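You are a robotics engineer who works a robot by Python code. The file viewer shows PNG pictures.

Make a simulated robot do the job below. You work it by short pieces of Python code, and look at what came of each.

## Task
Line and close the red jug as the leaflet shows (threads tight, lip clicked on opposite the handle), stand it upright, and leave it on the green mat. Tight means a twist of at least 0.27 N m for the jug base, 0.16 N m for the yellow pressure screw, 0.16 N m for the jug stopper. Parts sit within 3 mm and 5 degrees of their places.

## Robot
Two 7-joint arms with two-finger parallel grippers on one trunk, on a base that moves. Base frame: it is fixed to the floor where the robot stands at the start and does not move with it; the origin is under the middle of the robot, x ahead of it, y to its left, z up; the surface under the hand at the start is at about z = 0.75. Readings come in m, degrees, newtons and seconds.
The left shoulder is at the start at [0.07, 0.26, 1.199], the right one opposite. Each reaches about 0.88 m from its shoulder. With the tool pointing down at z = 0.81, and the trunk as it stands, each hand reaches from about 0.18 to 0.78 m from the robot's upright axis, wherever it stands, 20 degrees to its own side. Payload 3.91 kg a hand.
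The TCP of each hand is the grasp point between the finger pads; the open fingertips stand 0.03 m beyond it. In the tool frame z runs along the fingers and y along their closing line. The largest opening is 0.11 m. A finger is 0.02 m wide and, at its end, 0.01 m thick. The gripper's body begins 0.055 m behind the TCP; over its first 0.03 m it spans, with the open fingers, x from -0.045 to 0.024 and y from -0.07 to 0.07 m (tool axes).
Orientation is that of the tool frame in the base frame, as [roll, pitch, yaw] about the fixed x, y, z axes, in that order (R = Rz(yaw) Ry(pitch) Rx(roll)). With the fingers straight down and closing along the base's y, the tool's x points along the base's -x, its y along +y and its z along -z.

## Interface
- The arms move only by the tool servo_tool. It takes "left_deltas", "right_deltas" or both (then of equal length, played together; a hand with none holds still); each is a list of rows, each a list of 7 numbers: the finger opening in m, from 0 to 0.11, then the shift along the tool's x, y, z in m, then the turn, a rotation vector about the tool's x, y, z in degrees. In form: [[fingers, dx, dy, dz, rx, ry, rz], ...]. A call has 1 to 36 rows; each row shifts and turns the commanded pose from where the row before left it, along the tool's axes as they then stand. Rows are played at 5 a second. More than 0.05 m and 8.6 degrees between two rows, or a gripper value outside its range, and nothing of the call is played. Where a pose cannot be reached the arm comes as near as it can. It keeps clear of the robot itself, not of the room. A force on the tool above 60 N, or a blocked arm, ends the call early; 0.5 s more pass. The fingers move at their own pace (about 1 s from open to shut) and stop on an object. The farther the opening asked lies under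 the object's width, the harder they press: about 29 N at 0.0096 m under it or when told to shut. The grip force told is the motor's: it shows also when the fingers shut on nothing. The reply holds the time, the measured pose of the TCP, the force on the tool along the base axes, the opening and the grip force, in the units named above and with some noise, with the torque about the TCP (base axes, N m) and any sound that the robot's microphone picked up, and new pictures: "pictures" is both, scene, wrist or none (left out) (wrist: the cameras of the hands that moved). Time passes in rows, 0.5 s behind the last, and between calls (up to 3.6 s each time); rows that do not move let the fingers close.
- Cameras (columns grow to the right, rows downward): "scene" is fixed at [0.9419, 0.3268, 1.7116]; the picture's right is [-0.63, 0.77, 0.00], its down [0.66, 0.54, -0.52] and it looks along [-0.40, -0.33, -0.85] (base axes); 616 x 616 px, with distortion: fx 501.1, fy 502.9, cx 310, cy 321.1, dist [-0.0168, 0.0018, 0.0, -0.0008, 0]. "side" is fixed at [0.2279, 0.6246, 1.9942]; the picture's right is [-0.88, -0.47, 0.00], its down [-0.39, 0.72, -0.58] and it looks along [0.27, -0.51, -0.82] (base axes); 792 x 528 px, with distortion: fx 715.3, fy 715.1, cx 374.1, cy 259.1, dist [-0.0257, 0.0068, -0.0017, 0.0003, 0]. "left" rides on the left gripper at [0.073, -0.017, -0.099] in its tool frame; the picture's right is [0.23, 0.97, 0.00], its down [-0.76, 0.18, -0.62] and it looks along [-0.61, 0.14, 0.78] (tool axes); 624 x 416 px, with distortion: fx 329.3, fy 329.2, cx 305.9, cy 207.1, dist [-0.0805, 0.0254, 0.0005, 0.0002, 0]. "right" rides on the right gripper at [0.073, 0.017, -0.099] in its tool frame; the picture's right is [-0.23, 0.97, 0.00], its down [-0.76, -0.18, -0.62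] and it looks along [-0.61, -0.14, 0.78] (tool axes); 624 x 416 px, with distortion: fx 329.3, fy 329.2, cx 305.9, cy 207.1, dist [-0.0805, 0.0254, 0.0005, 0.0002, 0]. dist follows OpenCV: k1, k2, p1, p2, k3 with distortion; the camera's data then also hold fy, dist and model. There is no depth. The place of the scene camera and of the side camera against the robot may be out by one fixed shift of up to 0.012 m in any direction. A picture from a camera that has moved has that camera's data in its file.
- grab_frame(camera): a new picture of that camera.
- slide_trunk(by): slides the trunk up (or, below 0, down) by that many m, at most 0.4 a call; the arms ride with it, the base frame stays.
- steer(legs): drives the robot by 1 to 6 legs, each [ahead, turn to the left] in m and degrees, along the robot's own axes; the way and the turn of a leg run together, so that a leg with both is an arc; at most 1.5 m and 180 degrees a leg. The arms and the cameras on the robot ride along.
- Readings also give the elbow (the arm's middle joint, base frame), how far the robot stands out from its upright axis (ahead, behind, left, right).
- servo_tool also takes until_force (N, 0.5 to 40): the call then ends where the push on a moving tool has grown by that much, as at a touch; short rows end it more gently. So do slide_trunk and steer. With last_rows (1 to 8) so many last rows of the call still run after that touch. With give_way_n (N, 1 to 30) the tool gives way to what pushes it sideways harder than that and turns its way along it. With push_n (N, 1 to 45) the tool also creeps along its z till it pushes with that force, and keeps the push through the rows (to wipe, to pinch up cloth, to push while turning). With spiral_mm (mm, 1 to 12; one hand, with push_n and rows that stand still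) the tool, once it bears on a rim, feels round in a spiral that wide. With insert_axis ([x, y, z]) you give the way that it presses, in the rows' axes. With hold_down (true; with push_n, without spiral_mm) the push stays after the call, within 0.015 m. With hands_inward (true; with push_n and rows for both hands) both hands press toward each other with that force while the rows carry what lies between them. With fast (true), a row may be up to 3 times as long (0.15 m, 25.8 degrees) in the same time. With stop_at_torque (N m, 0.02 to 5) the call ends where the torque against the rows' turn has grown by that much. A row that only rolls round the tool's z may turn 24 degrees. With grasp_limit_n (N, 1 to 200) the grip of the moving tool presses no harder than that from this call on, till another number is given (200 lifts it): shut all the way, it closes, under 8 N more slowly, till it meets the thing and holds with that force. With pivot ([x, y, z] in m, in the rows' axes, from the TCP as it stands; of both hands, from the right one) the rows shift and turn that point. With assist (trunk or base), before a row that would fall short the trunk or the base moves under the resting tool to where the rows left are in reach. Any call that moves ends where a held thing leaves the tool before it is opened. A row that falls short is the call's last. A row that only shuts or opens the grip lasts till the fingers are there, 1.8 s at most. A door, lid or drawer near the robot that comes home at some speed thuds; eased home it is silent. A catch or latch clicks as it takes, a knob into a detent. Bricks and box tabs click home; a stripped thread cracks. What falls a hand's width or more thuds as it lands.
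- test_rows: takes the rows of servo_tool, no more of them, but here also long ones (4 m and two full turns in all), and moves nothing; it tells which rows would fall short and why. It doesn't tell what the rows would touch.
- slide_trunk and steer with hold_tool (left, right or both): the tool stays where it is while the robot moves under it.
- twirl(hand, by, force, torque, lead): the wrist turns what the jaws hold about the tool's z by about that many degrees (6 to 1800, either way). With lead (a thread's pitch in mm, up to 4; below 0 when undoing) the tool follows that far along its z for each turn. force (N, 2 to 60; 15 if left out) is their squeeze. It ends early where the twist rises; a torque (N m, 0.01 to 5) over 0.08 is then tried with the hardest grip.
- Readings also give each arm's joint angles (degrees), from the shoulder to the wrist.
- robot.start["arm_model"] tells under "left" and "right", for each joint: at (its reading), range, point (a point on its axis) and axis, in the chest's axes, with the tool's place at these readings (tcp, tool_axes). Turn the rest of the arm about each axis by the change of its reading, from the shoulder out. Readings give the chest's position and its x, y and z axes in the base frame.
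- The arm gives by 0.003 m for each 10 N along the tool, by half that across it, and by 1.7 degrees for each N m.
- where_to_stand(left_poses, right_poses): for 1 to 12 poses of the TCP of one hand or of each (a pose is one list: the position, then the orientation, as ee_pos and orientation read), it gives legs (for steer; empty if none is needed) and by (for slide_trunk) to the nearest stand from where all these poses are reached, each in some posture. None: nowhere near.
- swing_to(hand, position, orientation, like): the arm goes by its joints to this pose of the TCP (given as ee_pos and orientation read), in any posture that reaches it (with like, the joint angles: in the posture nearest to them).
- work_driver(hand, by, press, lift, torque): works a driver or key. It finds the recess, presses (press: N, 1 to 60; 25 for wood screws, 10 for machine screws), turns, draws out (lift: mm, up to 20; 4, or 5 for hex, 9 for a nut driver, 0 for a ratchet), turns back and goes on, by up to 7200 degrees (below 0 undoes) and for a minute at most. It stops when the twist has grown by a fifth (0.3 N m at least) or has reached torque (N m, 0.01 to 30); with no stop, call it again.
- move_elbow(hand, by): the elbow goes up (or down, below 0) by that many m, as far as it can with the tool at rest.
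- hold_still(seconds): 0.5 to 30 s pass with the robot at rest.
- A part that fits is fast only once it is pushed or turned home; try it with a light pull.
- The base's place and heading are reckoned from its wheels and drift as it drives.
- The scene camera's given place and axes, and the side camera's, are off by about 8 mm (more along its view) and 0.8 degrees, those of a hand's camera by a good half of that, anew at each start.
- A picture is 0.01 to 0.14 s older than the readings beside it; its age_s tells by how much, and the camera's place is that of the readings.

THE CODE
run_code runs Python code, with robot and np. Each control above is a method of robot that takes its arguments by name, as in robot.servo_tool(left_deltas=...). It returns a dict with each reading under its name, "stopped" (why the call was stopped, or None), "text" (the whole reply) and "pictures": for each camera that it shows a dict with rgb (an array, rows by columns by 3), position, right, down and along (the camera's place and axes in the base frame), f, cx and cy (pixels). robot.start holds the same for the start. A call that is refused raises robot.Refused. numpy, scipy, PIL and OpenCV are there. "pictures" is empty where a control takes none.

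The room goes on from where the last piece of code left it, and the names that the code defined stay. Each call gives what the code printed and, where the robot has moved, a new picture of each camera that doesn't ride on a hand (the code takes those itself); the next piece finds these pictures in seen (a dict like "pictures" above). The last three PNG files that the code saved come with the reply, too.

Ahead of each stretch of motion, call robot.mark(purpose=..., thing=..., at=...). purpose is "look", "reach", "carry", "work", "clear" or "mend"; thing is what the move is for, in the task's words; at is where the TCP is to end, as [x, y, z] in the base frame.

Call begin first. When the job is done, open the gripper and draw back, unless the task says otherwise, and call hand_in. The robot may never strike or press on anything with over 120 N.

Request:
begin()

```text
The code runs in /workdir/runs/start0.
time: 0.0
left_ee_pos: [0.6006, 0.2565, 1.0079]
left_orientation: [180.0, 0.0, 180.0]
left_force: [0.6, 0.0, -0.8]
left_moment: [-0.01, 0.03, 0.02]
left_width: 0.11
left_finger_force: 0.1
left_joint angles: [106.4, 26.2, -106.8, 78.9, -83.6, 16.3, 141.4]
left_elbow: [0.4125, 0.4012, 1.2914]
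right_ee_pos: [0.3603, -0.1382, 1.028]
right_orientation: [180.0, 0.0, -180.0]
right_force: [-0.1, 0.4, -0.7]
right_moment: [-0.01, -0.02, -0.04]
right_width: 0.1101
right_finger_force: 0.0
right_joint angles: [107.1, 21.4, -87.6, 138.3, -83.6, 16.9, -151.9]
right_elbow: [0.4196, -0.3689, 1.3089]
trunk travel left (down, up): [-0.709, 0.231]
robot x, y, heading: [-0.0019, 0.0011, -0.1]
stands out: [0.655, 0.284, 0.48, 0.438]
chest position: [0.0008, -0.0002, 1.1993]
chest axes: [[1.0, 0.0, -0.0002], [0.0, 1.0, 0.0], [0.0002, 0.0, 1.0]]
at 0 s; pictures: scene, side
```

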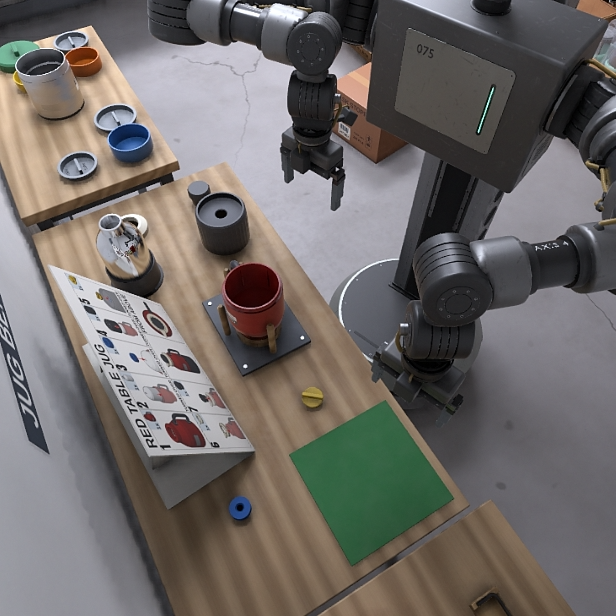

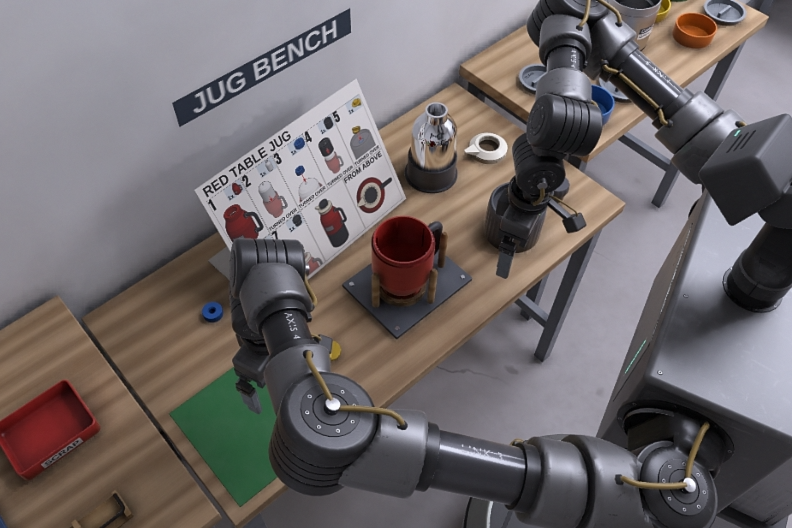

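```python
from PIL import Image
import cv2, json
print(robot.start.keys())
print(robot.start['arm_model'])
P={}
for c in ['scene','side','left','right']:
    r=robot.grab_frame(camera=c)
    P[c]=r['pictures'][c]
    print(c,{k:v for k,v in P[c].items() if k!='rgb'})
    Image.fromarray(P[c]['rgb']).save(f'{c}0.png')
def crop(p,box,s,name):
    im=Image.fromarray(p['rgb'] if isinstance(p,dict) else p).crop(box)
    im=im.resize((int(im.width*s),int(im.height*s)),Image.LANCZOS); im.save(name); return im
crop(P['side'],(180,60,420,300),4.5,'leaf.png')
```

```text
dict_keys(['stopped', 'text', 'time', 'left_ee_pos', 'left_orientation', 'left_force', 'left_moment', 'left_width', 'left_finger_force', 'left_joint angles', 'left_elbow', 'right_ee_pos', 'right_orientation', 'right_force', 'right_moment', 'right_width', 'right_finger_force', 'right_joint angles', 'right_elbow', 'trunk travel left (down, up)', 'robot x, y, heading', 'stands out', 'chest position', 'chest axes', 'pictures', 'arm_model'])
{'left': {'at': [106.44, 26.21, -106.84, 78.85, -83.65, 16.26, 141.37], 'range': [[-66.0, 170.0], [-23.0, 147.0], [-147.0, 147.0], [2.0, 144.0], [-84.0, 84.0], [-115.0, 115.0], [-172.0, 172.0]], 'point': [[0.0698, 0.1877, 0.0001], [0.0698, 0.2601, 0.0001], [0.1674, 0.3102, 0.0289], [0.4105, 0.4006, 0.0914], [0.5833, 0.2434, 0.0754], [0.6003, 0.257, 0.001], [0.6003, 0.257, -0.054]], 'axis': [[0.0, -1.0, 0.0], [-0.2833, 0.0, 0.959], [-0.8605, -0.4416, -0.2542], [0.1484, 0.26, -0.9541], [-0.75, -0.5993, -0.28], [-0.6242, 0.7813, -0.0001], [-0.0001, 0.0001, 1.0]], 'slides': [False, False, False, False, False, False, False], 'tcp': [0.6003, 0.257, -0.189], 'tool_axes': [[-1.0, 0.0, -0.0001], [0.0, 1.0, -0.0001], [0.0001, -0.0001, -1.0]]}, 'right': {'at': [107.07, 21.44, -87.56, 138.27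, -83.65, 16.94, -151.92], 'range': [[-66.0, 170.0], [-23.0, 147.0], [-147.0, 147.0], [2.0, 144.0], [-84.0, 84.0], [-115.0, 115.0], [-172.0, 172.0]], 'point': [[0.0698, -0.1878, 0.0001], [0.0698, -0.2602, 0.0001], [0.1708, -0.3017, 0.0311], [0.4169, -0.3697, 0.1081], [0.341, -0.1488, 0.0927], [0.3609, -0.1381, 0.0185], [0.361, -0.138, -0.0365]], 'axis': [[0.0, -1.0, 0.0], [0.2937, 0.0, -0.9559], [0.8897, -0.3656, 0.2734], [-0.3083, -0.0396, 0.9505], [0.8435, 0.4506, 0.2924], [-0.4712, 0.882, 0.0003], [0.0008, 0.0008, -1.0]], 'slides': [False, False, False, False, False, False, False], 'tcp': [0.3611, -0.1379, -0.1715], 'tool_axes': [[-1.0, -0.0006, -0.0008], [-0.0006, 1.0, 0.0008], [0.0008, 0.0008, -1.0]]}}
scene {'position': array([0.9419, 0.3268, 1.7116]), 'right': array([-0.6342,  0.7732,  0.    ]), 'down': array([ 0.6602,  0.5415, -0.5205]), 'along': array([-0.4025, -0.3301, -0.8538]), 'f': 501.1, 'cx': 310.0, 'cy': 321.1, 'fy': 502.9, 'dist': array([-0.0168,  0.0018,  0.    , -0.0008,  0.    ]), 'model': 'radial', 'age_s': 0.04}
side {'position': array([0.2279, 0.6246, 1.9942]), 'right': array([-0.881 , -0.4732,  0.    ]), 'down': array([-0.3859,  0.7185, -0.5787]), 'along': array([ 0.2738, -0.5098, -0.8155]), 'f': 715.3, 'cx': 374.1, 'cy': 259.1, 'fy': 715.1, 'dist': array([-0.0257,  0.0068, -0.0017,  0.0003,  0.    ]), 'model': 'radial', 'age_s': 0.051}
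left {'position': array([0.5277, 0.2413, 1.1073]), 'right': array([-2.269e-01,  9.740e-01, -4.000e-04]), 'down': array([0.7622, 0.1778, 0.6224]), 'along': array([ 0.6064,  0.1409, -0.7827]), 'f': 329.3, 'cx': 305.9, 'cy': 207.1, 'fy': 329.2, 'dist': array([-0.0805,  0.0254,  0.0005,  0.0002,  0.    ]), 'model': 'radial', 'age_s': 0.053}
right {'position': array([ 0.2876, -0.1211,  1.1264]), 'right': array([0.2283, 0.9736, 0.0019]), 'down': array([ 0.7608, -0.1796,  0.6236]), 'along': array([ 0.6075, -0.1409, -0.7817]), 'f': 329.3, 'cx': 305.9, 'cy': 207.1, 'fy': 329.2, 'dist': array([-0.0805,  0.0254,  0.0005,  0.0002,  0.    ]), 'model': 'radial', 'age_s': 0.035}
at 0 s; pictures: left0.png, right0.png, leaf.png
```

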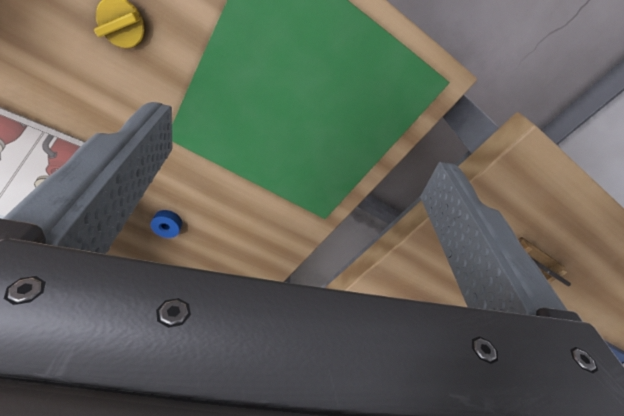

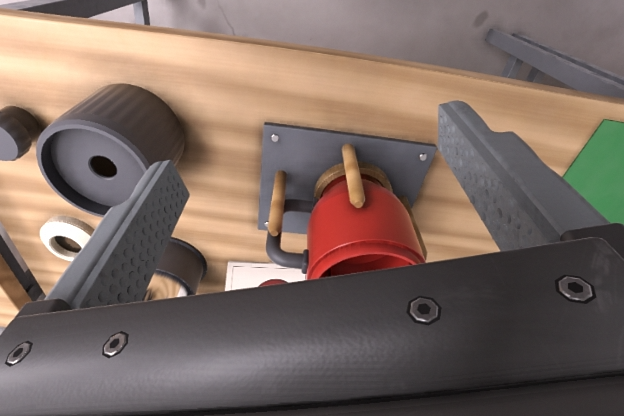

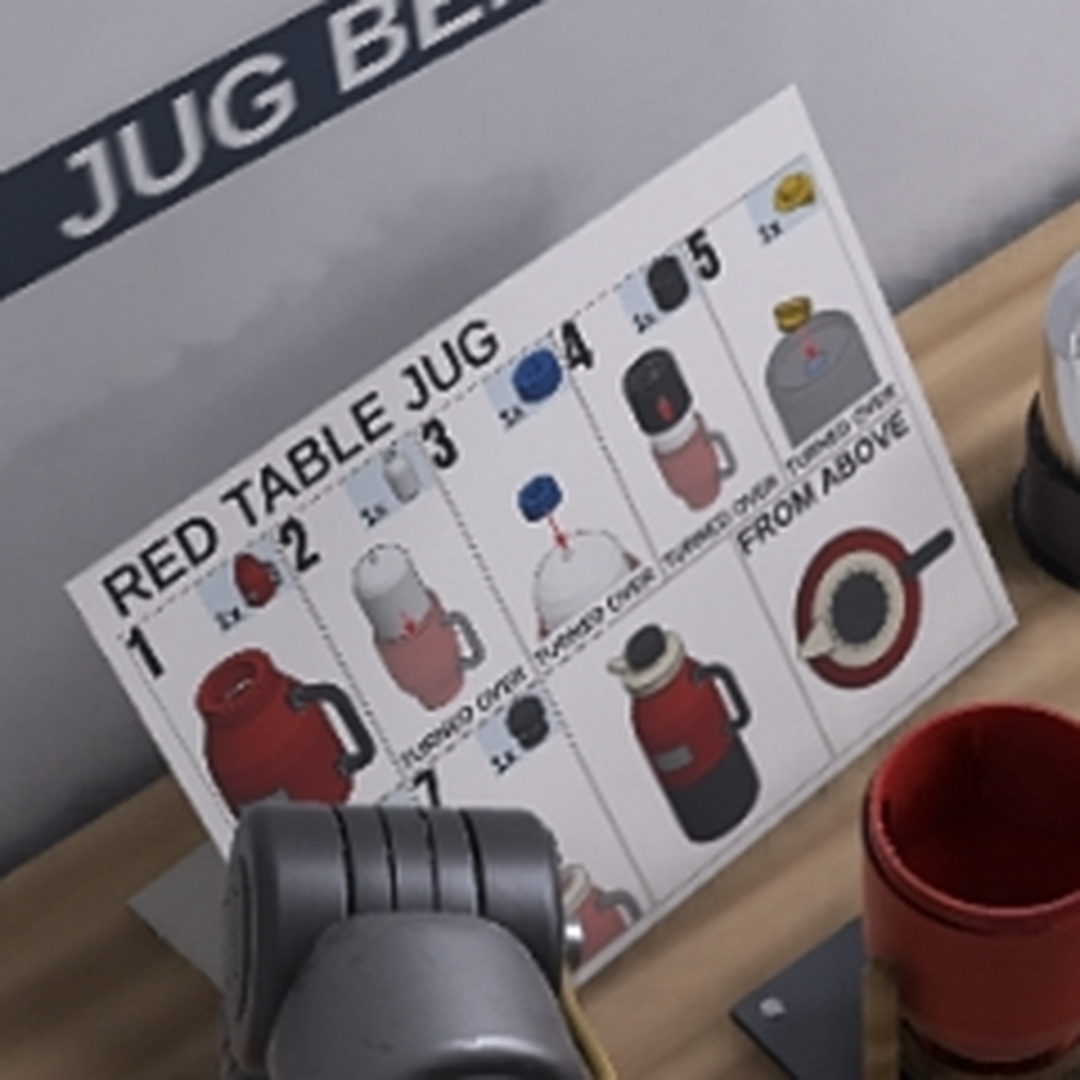

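```python
def avg(c,n=8):
    ps=[robot.grab_frame(camera=c)['pictures'][c] for _ in range(n)]
    p=dict(ps[-1]); p['rgb']=np.mean([q['rgb'].astype(float) for q in ps],0).round().astype(np.uint8)
    for k in ['position','right','down','along']:
        p[k]=np.mean([q[k] for q in ps],0)
    return p
for c in ['scene','side','left','right']: P[c]=avg(c)
P0=dict(P)
crop(P['scene'],(70,160,330,400),4.5,'a.png')
crop(P['side'],(330,85,600,345),4.2,'b.png')
# rectify leaflet from scene
src=np.float32([[155,470],[51,264],[160,304],[253,452]])
dst=np.float32([[0,0],[1200,0],[1200,750],[0,750]])
M=cv2.getPerspectiveTransform(src,dst)
Image.fromarray(cv2.warpPerspective(P['scene']['rgb'],M,(1200,750),flags=cv2.INTER_CUBIC)).save('c.png')
```

```text
at 0 s; pictures: a.png, b.png, c.png
```

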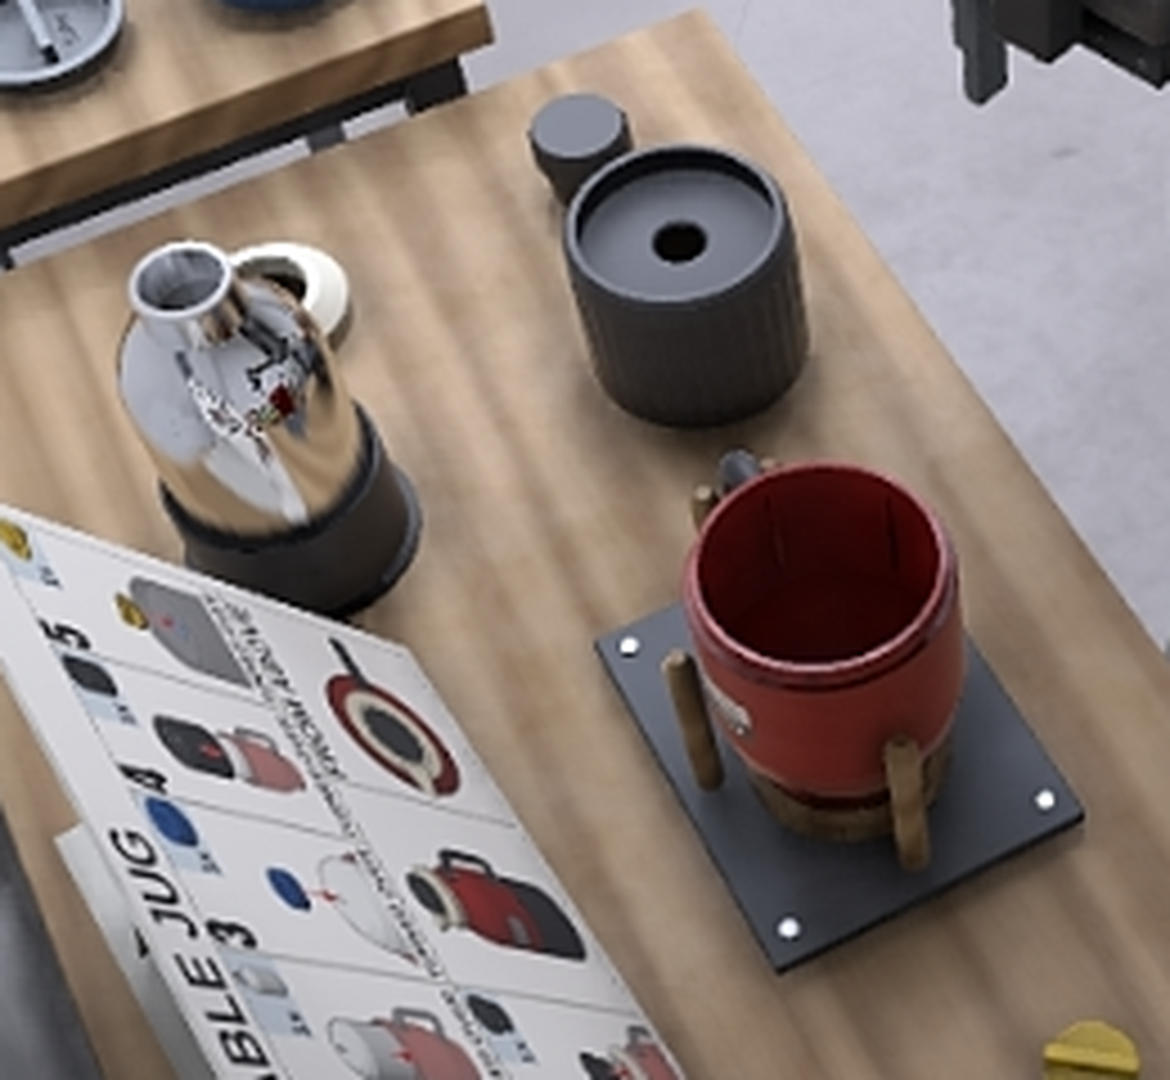

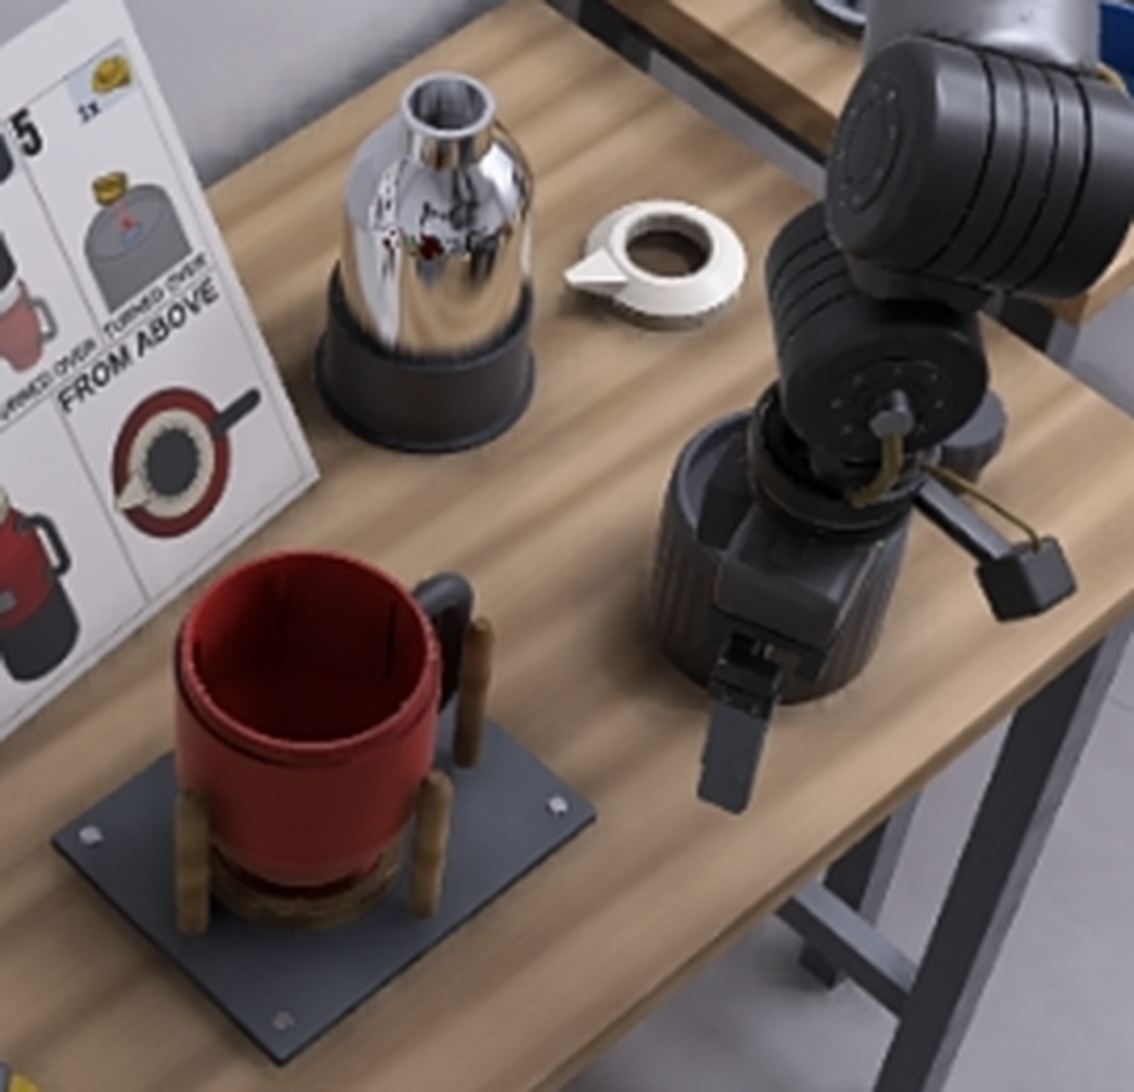

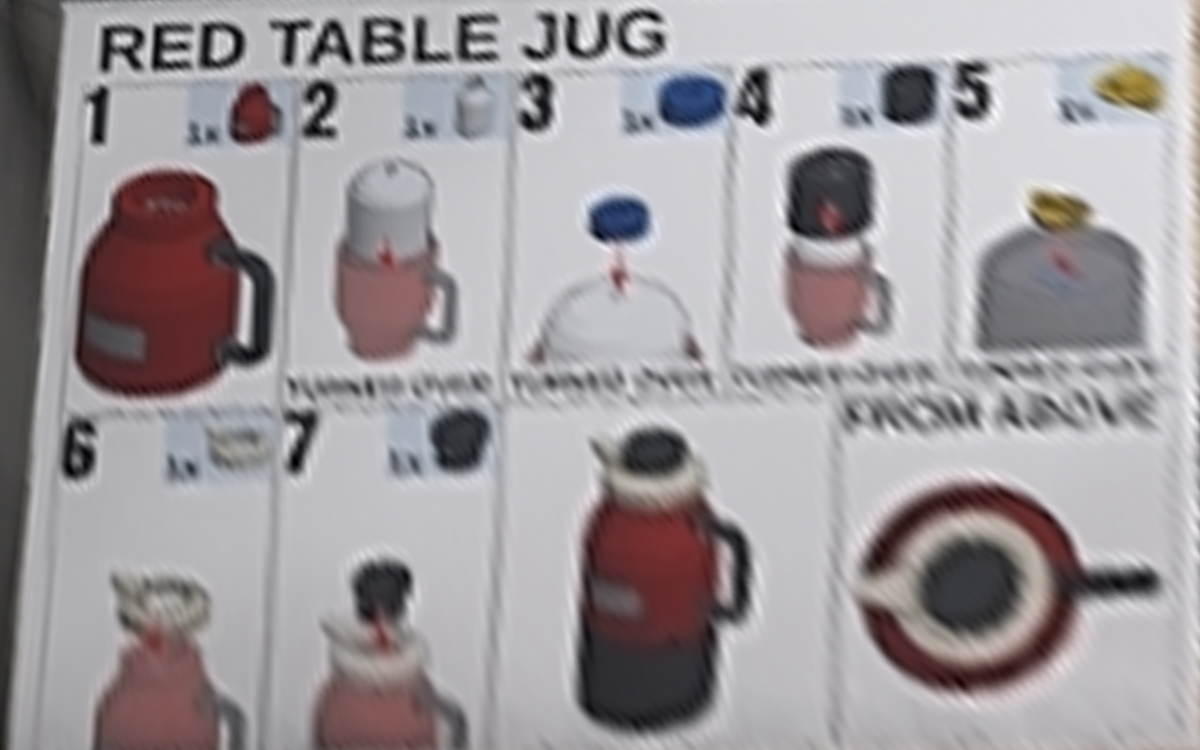

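```python
from scipy.spatial.transform import Rotation as Rot
from scipy.optimize import least_squares
def Rcam(p):
    R=np.array([p['right'],p['down'],p['along']],float)
    u,s,vt=np.linalg.svd(R); return u@vt
def Kmat(p): return np.array([[p['f'],0,p['cx']],[0,p['fy'],p['cy']],[0,0,1.]])
def proj(p,X):
    X=np.atleast_2d(np.array(X,float)); c=(X-p['position'])@Rcam(p).T
    x=c[:,0]/c[:,2]; y=c[:,1]/c[:,2]; k1,k2,p1,p2,k3=p['dist']; r2=x*x+y*y
    rad=1+k1*r2+k2*r2*r2+k3*r2**3
    xd=x*rad+2*p1*x*y+p2*(r2+2*x*x); yd=y*rad+p1*(r2+2*y*y)+2*p2*x*y
    return np.stack([p['f']*xd+p['cx'],p['fy']*yd+p['cy']],1)
def ray(p,uv):
    uv=np.array(uv,float).reshape(-1,1,2)
    n=cv2.undistortPointsIter(uv,Kmat(p),np.array(p['dist'],float),None,None,(3,50,1e-9)).reshape(-1,2) if hasattr(cv2,'undistortPointsIter') else cv2.undistortPoints(uv,Kmat(p),np.array(p['dist'],float)).reshape(-1,2)
    d=np.c_[n,np.ones(len(n))]@Rcam(p); return d/np.linalg.norm(d,axis=1,keepdims=True)
def onz(p,uv,z):
    d=ray(p,uv); t=(z-p['position'][2])/d[:,2]; return (p['position']+d*t[:,None]).squeeze()
def tri(*a):
    A=np.zeros((3,3));b=np.zeros(3);L=[]
    for p,uv in a:
        d=ray(p,uv)[0]; M=np.eye(3)-np.outer(d,d); A+=M; b+=M@p['position']; L.append((M,p['position']))
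    X=np.linalg.solve(A,b); return X,[float(np.linalg.norm(M@(X-o))) for M,o in L]
np.set_printoptions(precision=4,suppress=True,linewidth=150)
A=lambda x,y:(70+x/4.5-0.5,160+y/4.5-0.5)
B=lambda x,y:(330+x/4.2-0.5,85+y/4.2-0.5)
S,D=P['scene'],P['side']
for n,a,b in [('liner top',A(181,281),B(448,102)),('shell top',A(820,567),B(306,648)),('screw1',A(789,928),B(91,834)),('screw2',A(1045,799),B(283,1019)),
  ('mat1',(290,455),(169.5,413)),('mat2',(386,401),(0,0)),('mat3',(454,499),(241,506)),('mat4',(353,565),(169.5,413)),('blue',(240,507),(211.5,310)),('lip',A(285,280),B(668,245))]:
    print(n,*tri((S,a),(D,b)))
for uv in [(290,455),(386,401),(454,499),(353,565)]: print(onz(S,uv,0.75))
from PIL import ImageDraw
def gcrop(p,box,s,name,curves=(),step=10):
    im=Image.fromarray(p['rgb']).crop(box); im=im.resize((int(im.width*s),int(im.height*s)),Image.BICUBIC)
    d=ImageDraw.Draw(im)
    for x in range((box[0]//step+1)*step,box[2],step):
        X=(x+.5-box[0])*s; d.line([(X,0),(X,8)],fill=(255,255,0)); d.text((X-8,10),str(x),fill=(255,255,0))
        for y in range((box[1]//step+1)*step,box[3],step):
            Y=(y+.5-box[1])*s; d.rectangle([X-.5,Y-.5,X+.5,Y+.5],fill=(0,255,255))
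    for y in range((box[1]//step+1)*step,box[3],step):
        Y=(y+.5-box[1])*s; d.line([(0,Y),(8,Y)],fill=(255,255,0)); d.text((10,Y-5),str(y),fill=(255,255,0))
    for c in curves:
        uv=proj(p,c); q=[((u+.5-box[0])*s,(v+.5-box[1])*s) for u,v in uv]
        if len(q)==1: d.ellipse([q[0][0]-3,q[0][1]-3,q[0][0]+3,q[0][1]+3],outline=(0,255,0))
        else: d.line(q,fill=(0,255,0),width=1)
    im.save(name); return im
gcrop(S,(80,190,180,310),9,'a.png'); gcrop(D,(395,90,520,200),9,'b.png'); gcrop(P['right'],(220,100,460,300),4.5,'c.png')
```

```text
liner top [ 0.6531 -0.4468  0.9344] [0.0004572816158873191, 0.00045728161588728304]
shell top [ 0.5698 -0.127   0.9013] [0.0007247802361383812, 0.0007247802361384628]
screw1 [ 0.6612 -0.0829  0.7428] [0.002003238641902352, 0.0020032386419024588]
screw2 [ 0.5287 -0.0346  0.7407] [0.001799064725077048, 0.001799064725076995]
mat1 [0.7747 0.2493 0.8527] [0.10740337849372408, 0.10740337849372421]
mat2 [0.8634 0.279  1.5565] [0.028759355638834874, 0.02875935563883478]
mat3 [0.6083 0.409  0.7235] [0.0010044959418702586, 0.0010044959418702114]
mat4 [0.8225 0.3292 0.731 ] [0.002199652862627044, 0.002199652862627067]
blue [0.8789 0.1102 0.745 ] [0.002939364611510562, 0.0029393646115103947]
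lip [ 0.5576 -0.5593  0.7772] [0.0006911929463190996, 0.0006911929463188877]
[0.747 0.117 0.75 ]
[0.5376 0.1969 0.75  ]
[0.6169 0.4059 0.75  ]
[0.824  0.3271 0.75  ]
at 0 s; pictures: a.png, b.png, c.png
```

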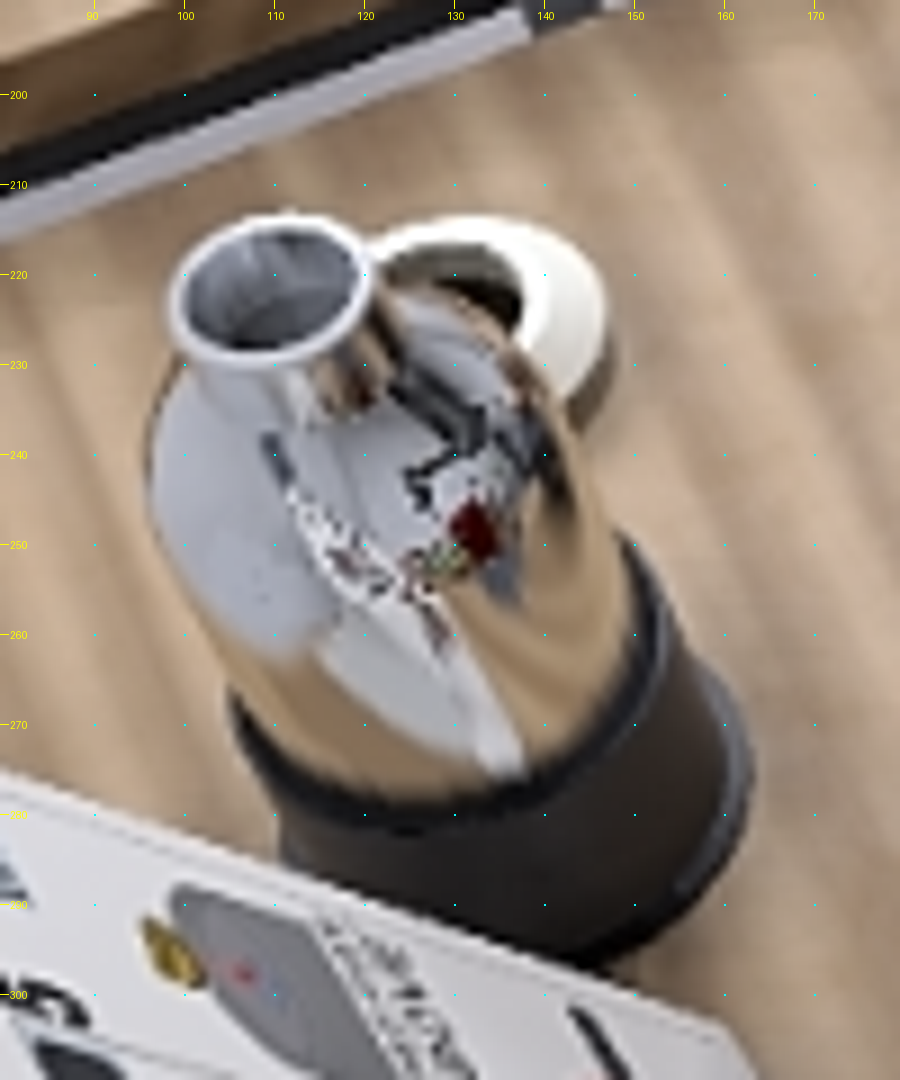

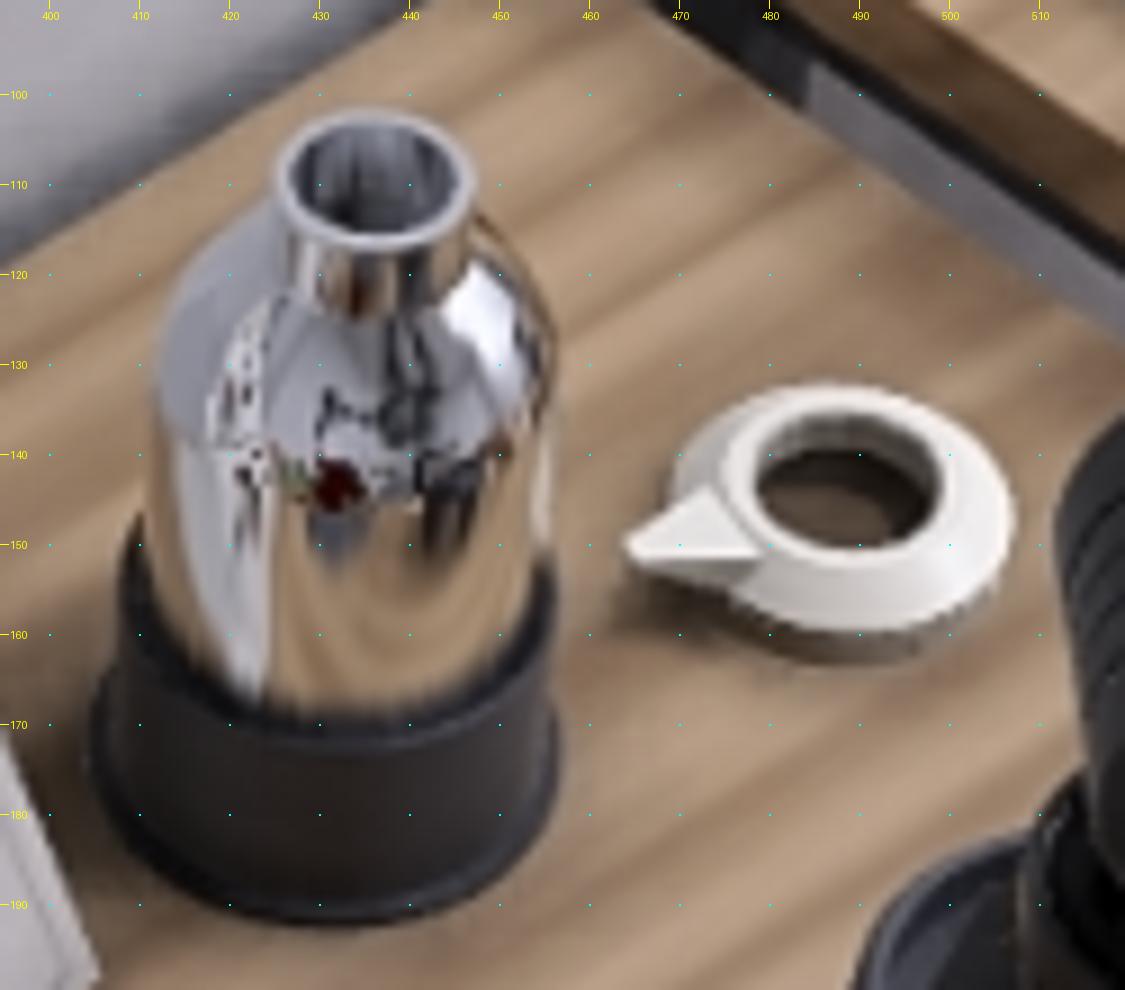

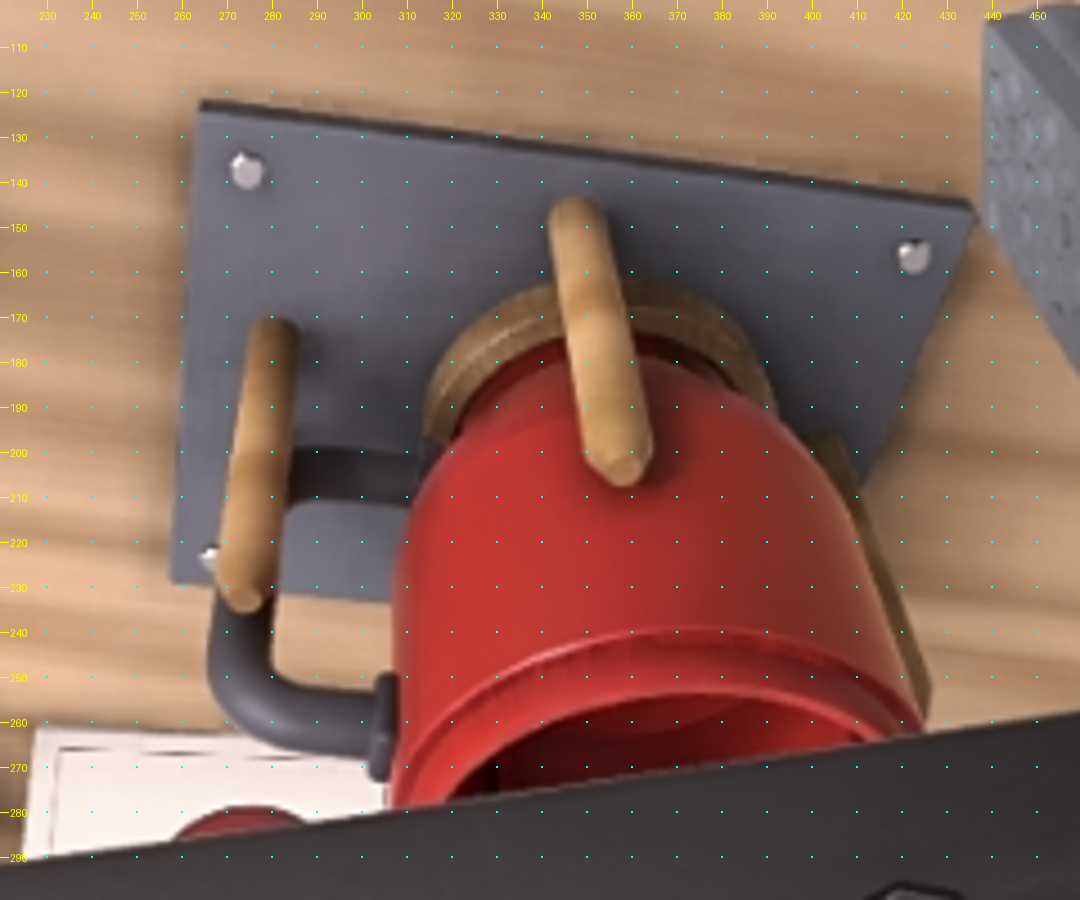

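```python
gcrop(S,(180,165,350,385),5,'a.png'); gcrop(D,(330,200,540,350),5.5,'b.png'); gcrop(S,(215,375,480,580),4.4,'c.png')
gcrop(P['left'],(60,0,480,260),3,'d.png',step=20); gcrop(P['right'],(0,70,220,300),5,'e.png')
```

```text
at 0 s; pictures: c.png, d.png, e.png
```

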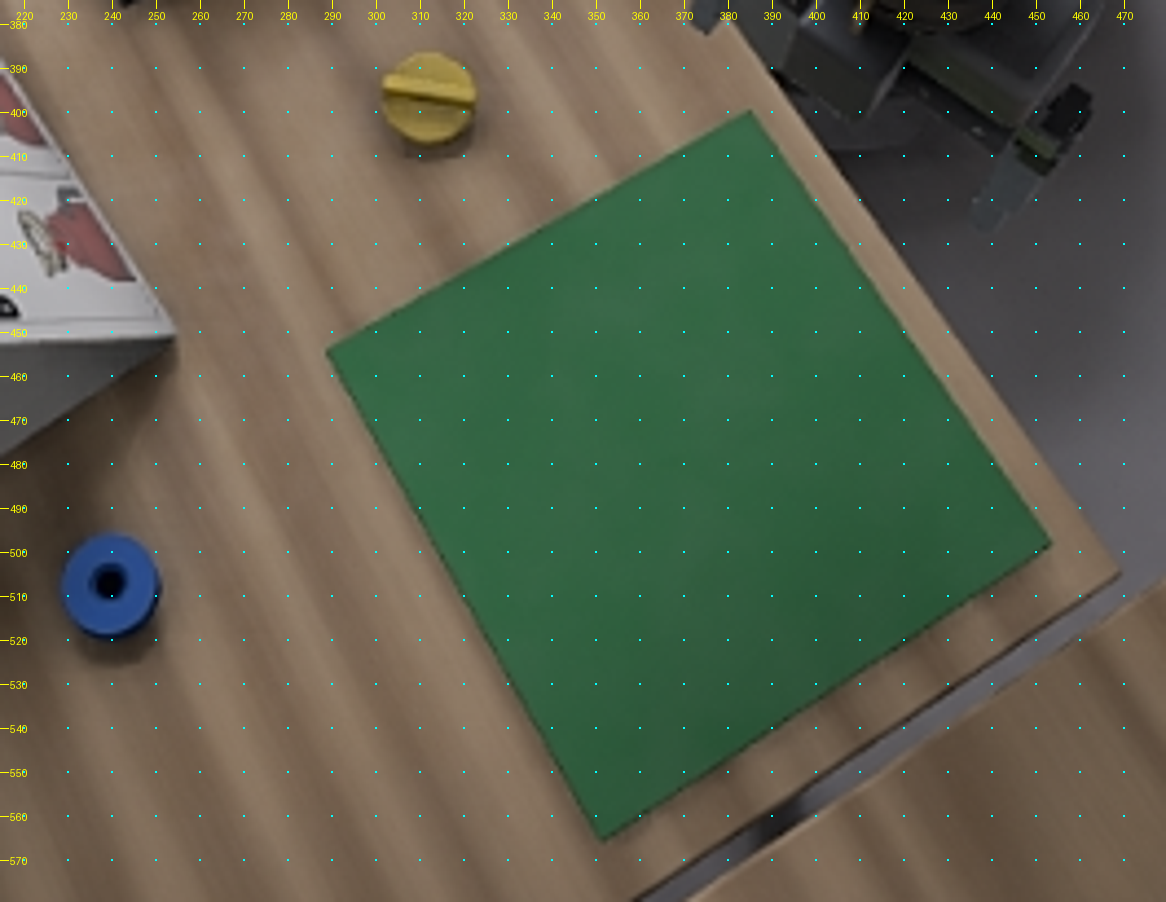

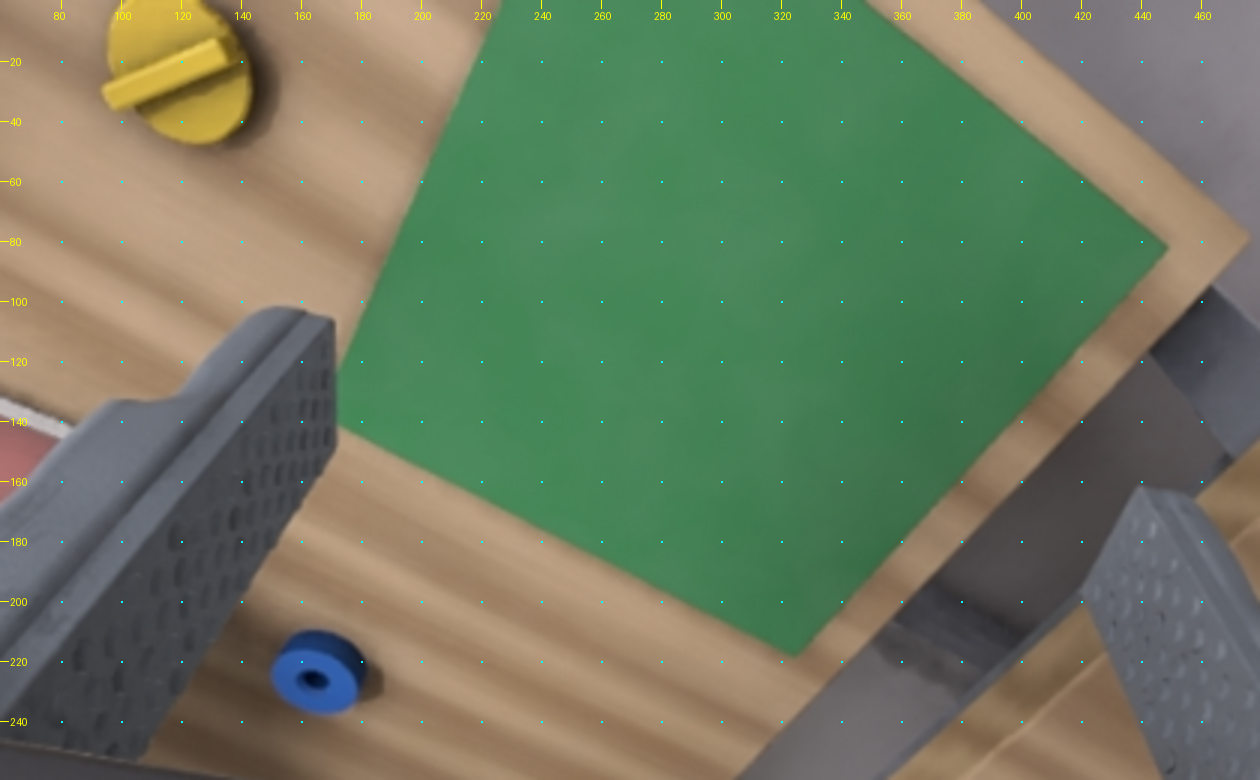

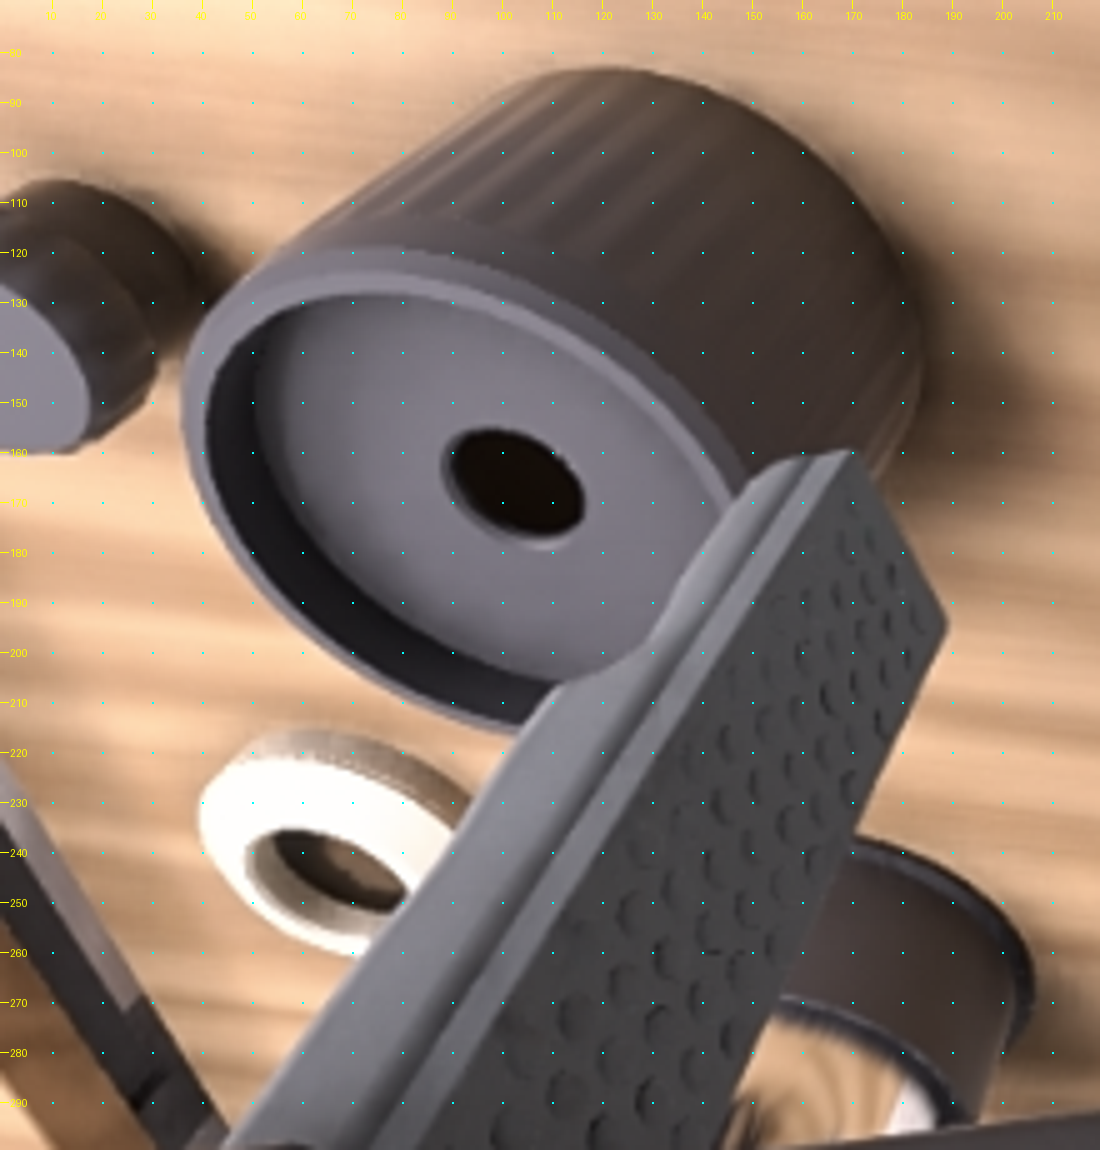

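View /workdir/runs/start0/d.png

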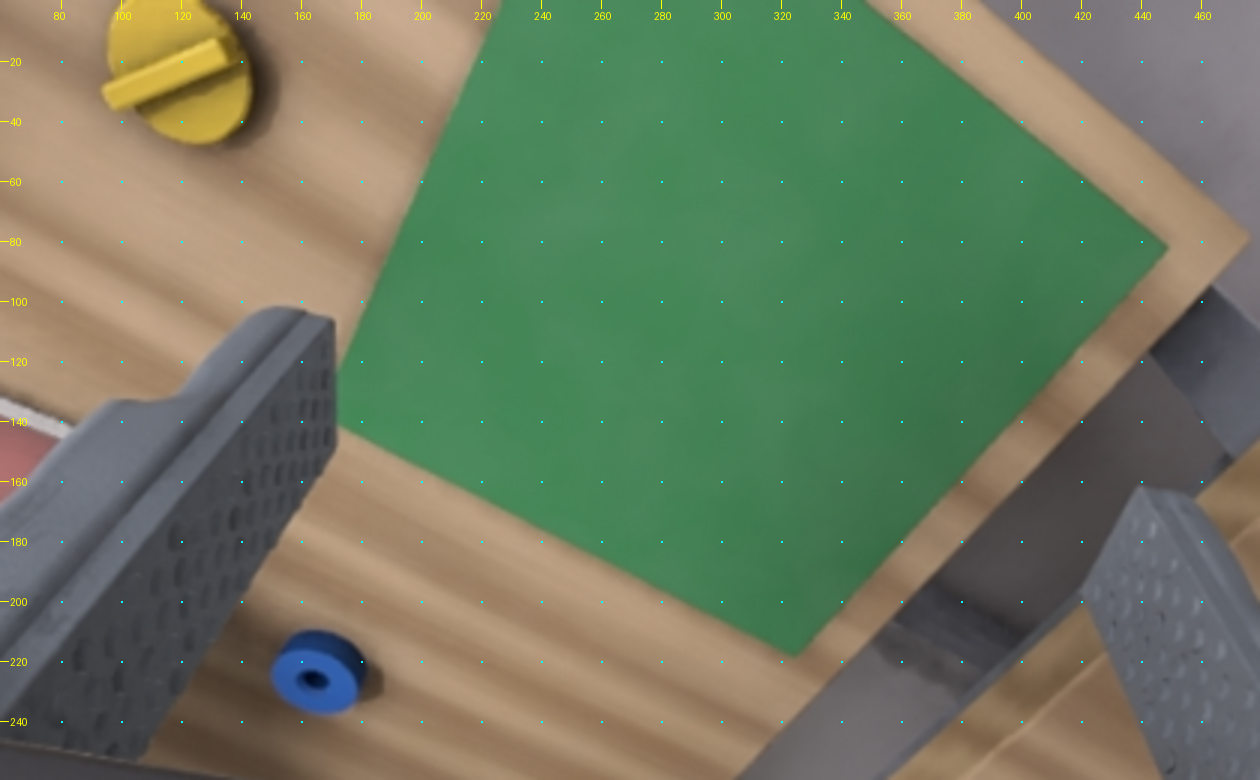

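View /workdir/runs/start0/e.png

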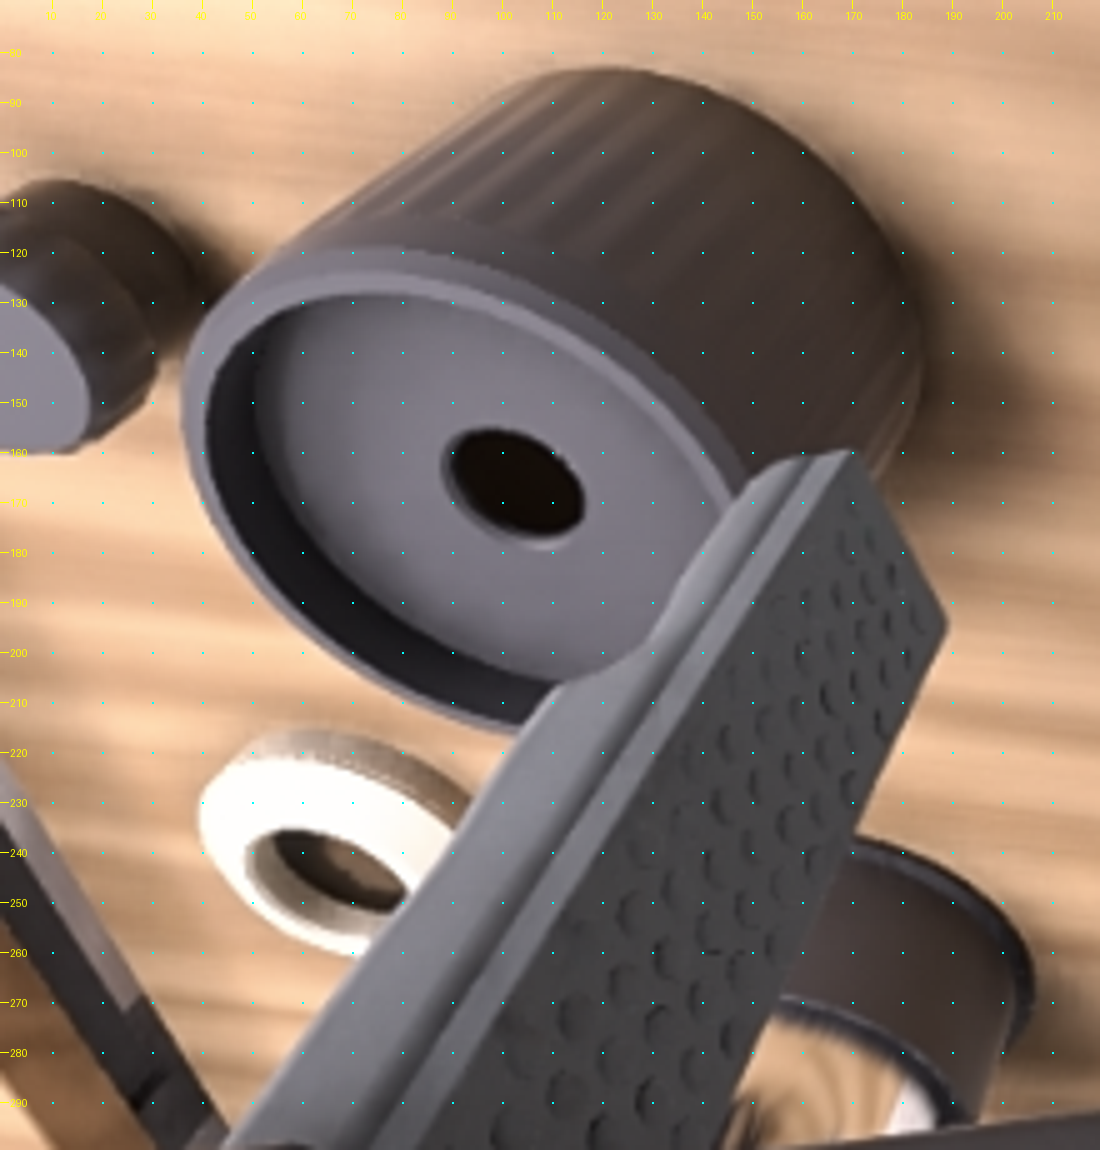

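```python
gcrop(S,(180,165,350,385),5,'a.png'); gcrop(D,(330,200,540,350),5.5,'b.png'); gcrop(D,(150,290,360,528),4.6,'c.png')
def pose(r,h): return np.array(r[h+'_ee_pos'],float),Rot.from_euler('xyz',r[h+'_orientation'],degrees=True).as_matrix()
rs=[robot.grab_frame(camera='left') for _ in range(3)]
print(rs[0].keys()); print(rs[0]['text'])
for h in ['left','right']:
    t,R=pose(robot.start,h)
    pts=np.array([[x,y,.03] for y in(-.055,.055) for x in (.01,-.01)])
    print(h,proj(P[h],t+pts@R.T),proj(S,t+pts@R.T),proj(D,t+pts@R.T))
    print(R.T@(P[h]['position']-t),Rcam(P[h])@R)
```

```text
dict_keys(['stopped', 'text', 'taken', 'pictures'])
taken
left [[177.9618 111.3325]
 [177.9711 152.7883]
 [423.9791 163.2662]
 [406.374  197.2407]] [[387.8824 372.1076]
 [380.7407 380.903 ]
 [446.416  413.0983]
 [439.5636 422.7307]] [[299.5694 349.096 ]
 [288.9741 343.8669]
 [261.6967 405.3909]
 [250.7639 399.616 ]]
[ 0.0729 -0.0152 -0.0994] [[ 0.2269  0.9739  0.0004]
 [-0.7622  0.1778 -0.6225]
 [-0.6063  0.1409  0.7827]]
right [[183.1039 164.6467]
 [201.1645 198.5787]
 [429.7822 111.9536]
 [430.1314 153.5462]] [[296.7616 172.9237]
 [290.379  178.2869]
 [339.5969 197.854 ]
 [333.3342 203.625 ]] [[532.0488 226.0561]
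 [521.462  221.8528]
 [508.5853 271.3276]
 [497.6087 266.7316]]
[ 0.0727  0.0171 -0.0984] [[-0.2283  0.9736 -0.0019]
 [-0.7608 -0.1796 -0.6236]
 [-0.6075 -0.1409  0.7817]]
at 0 s; pictures: a.png, b.png, c.png
```

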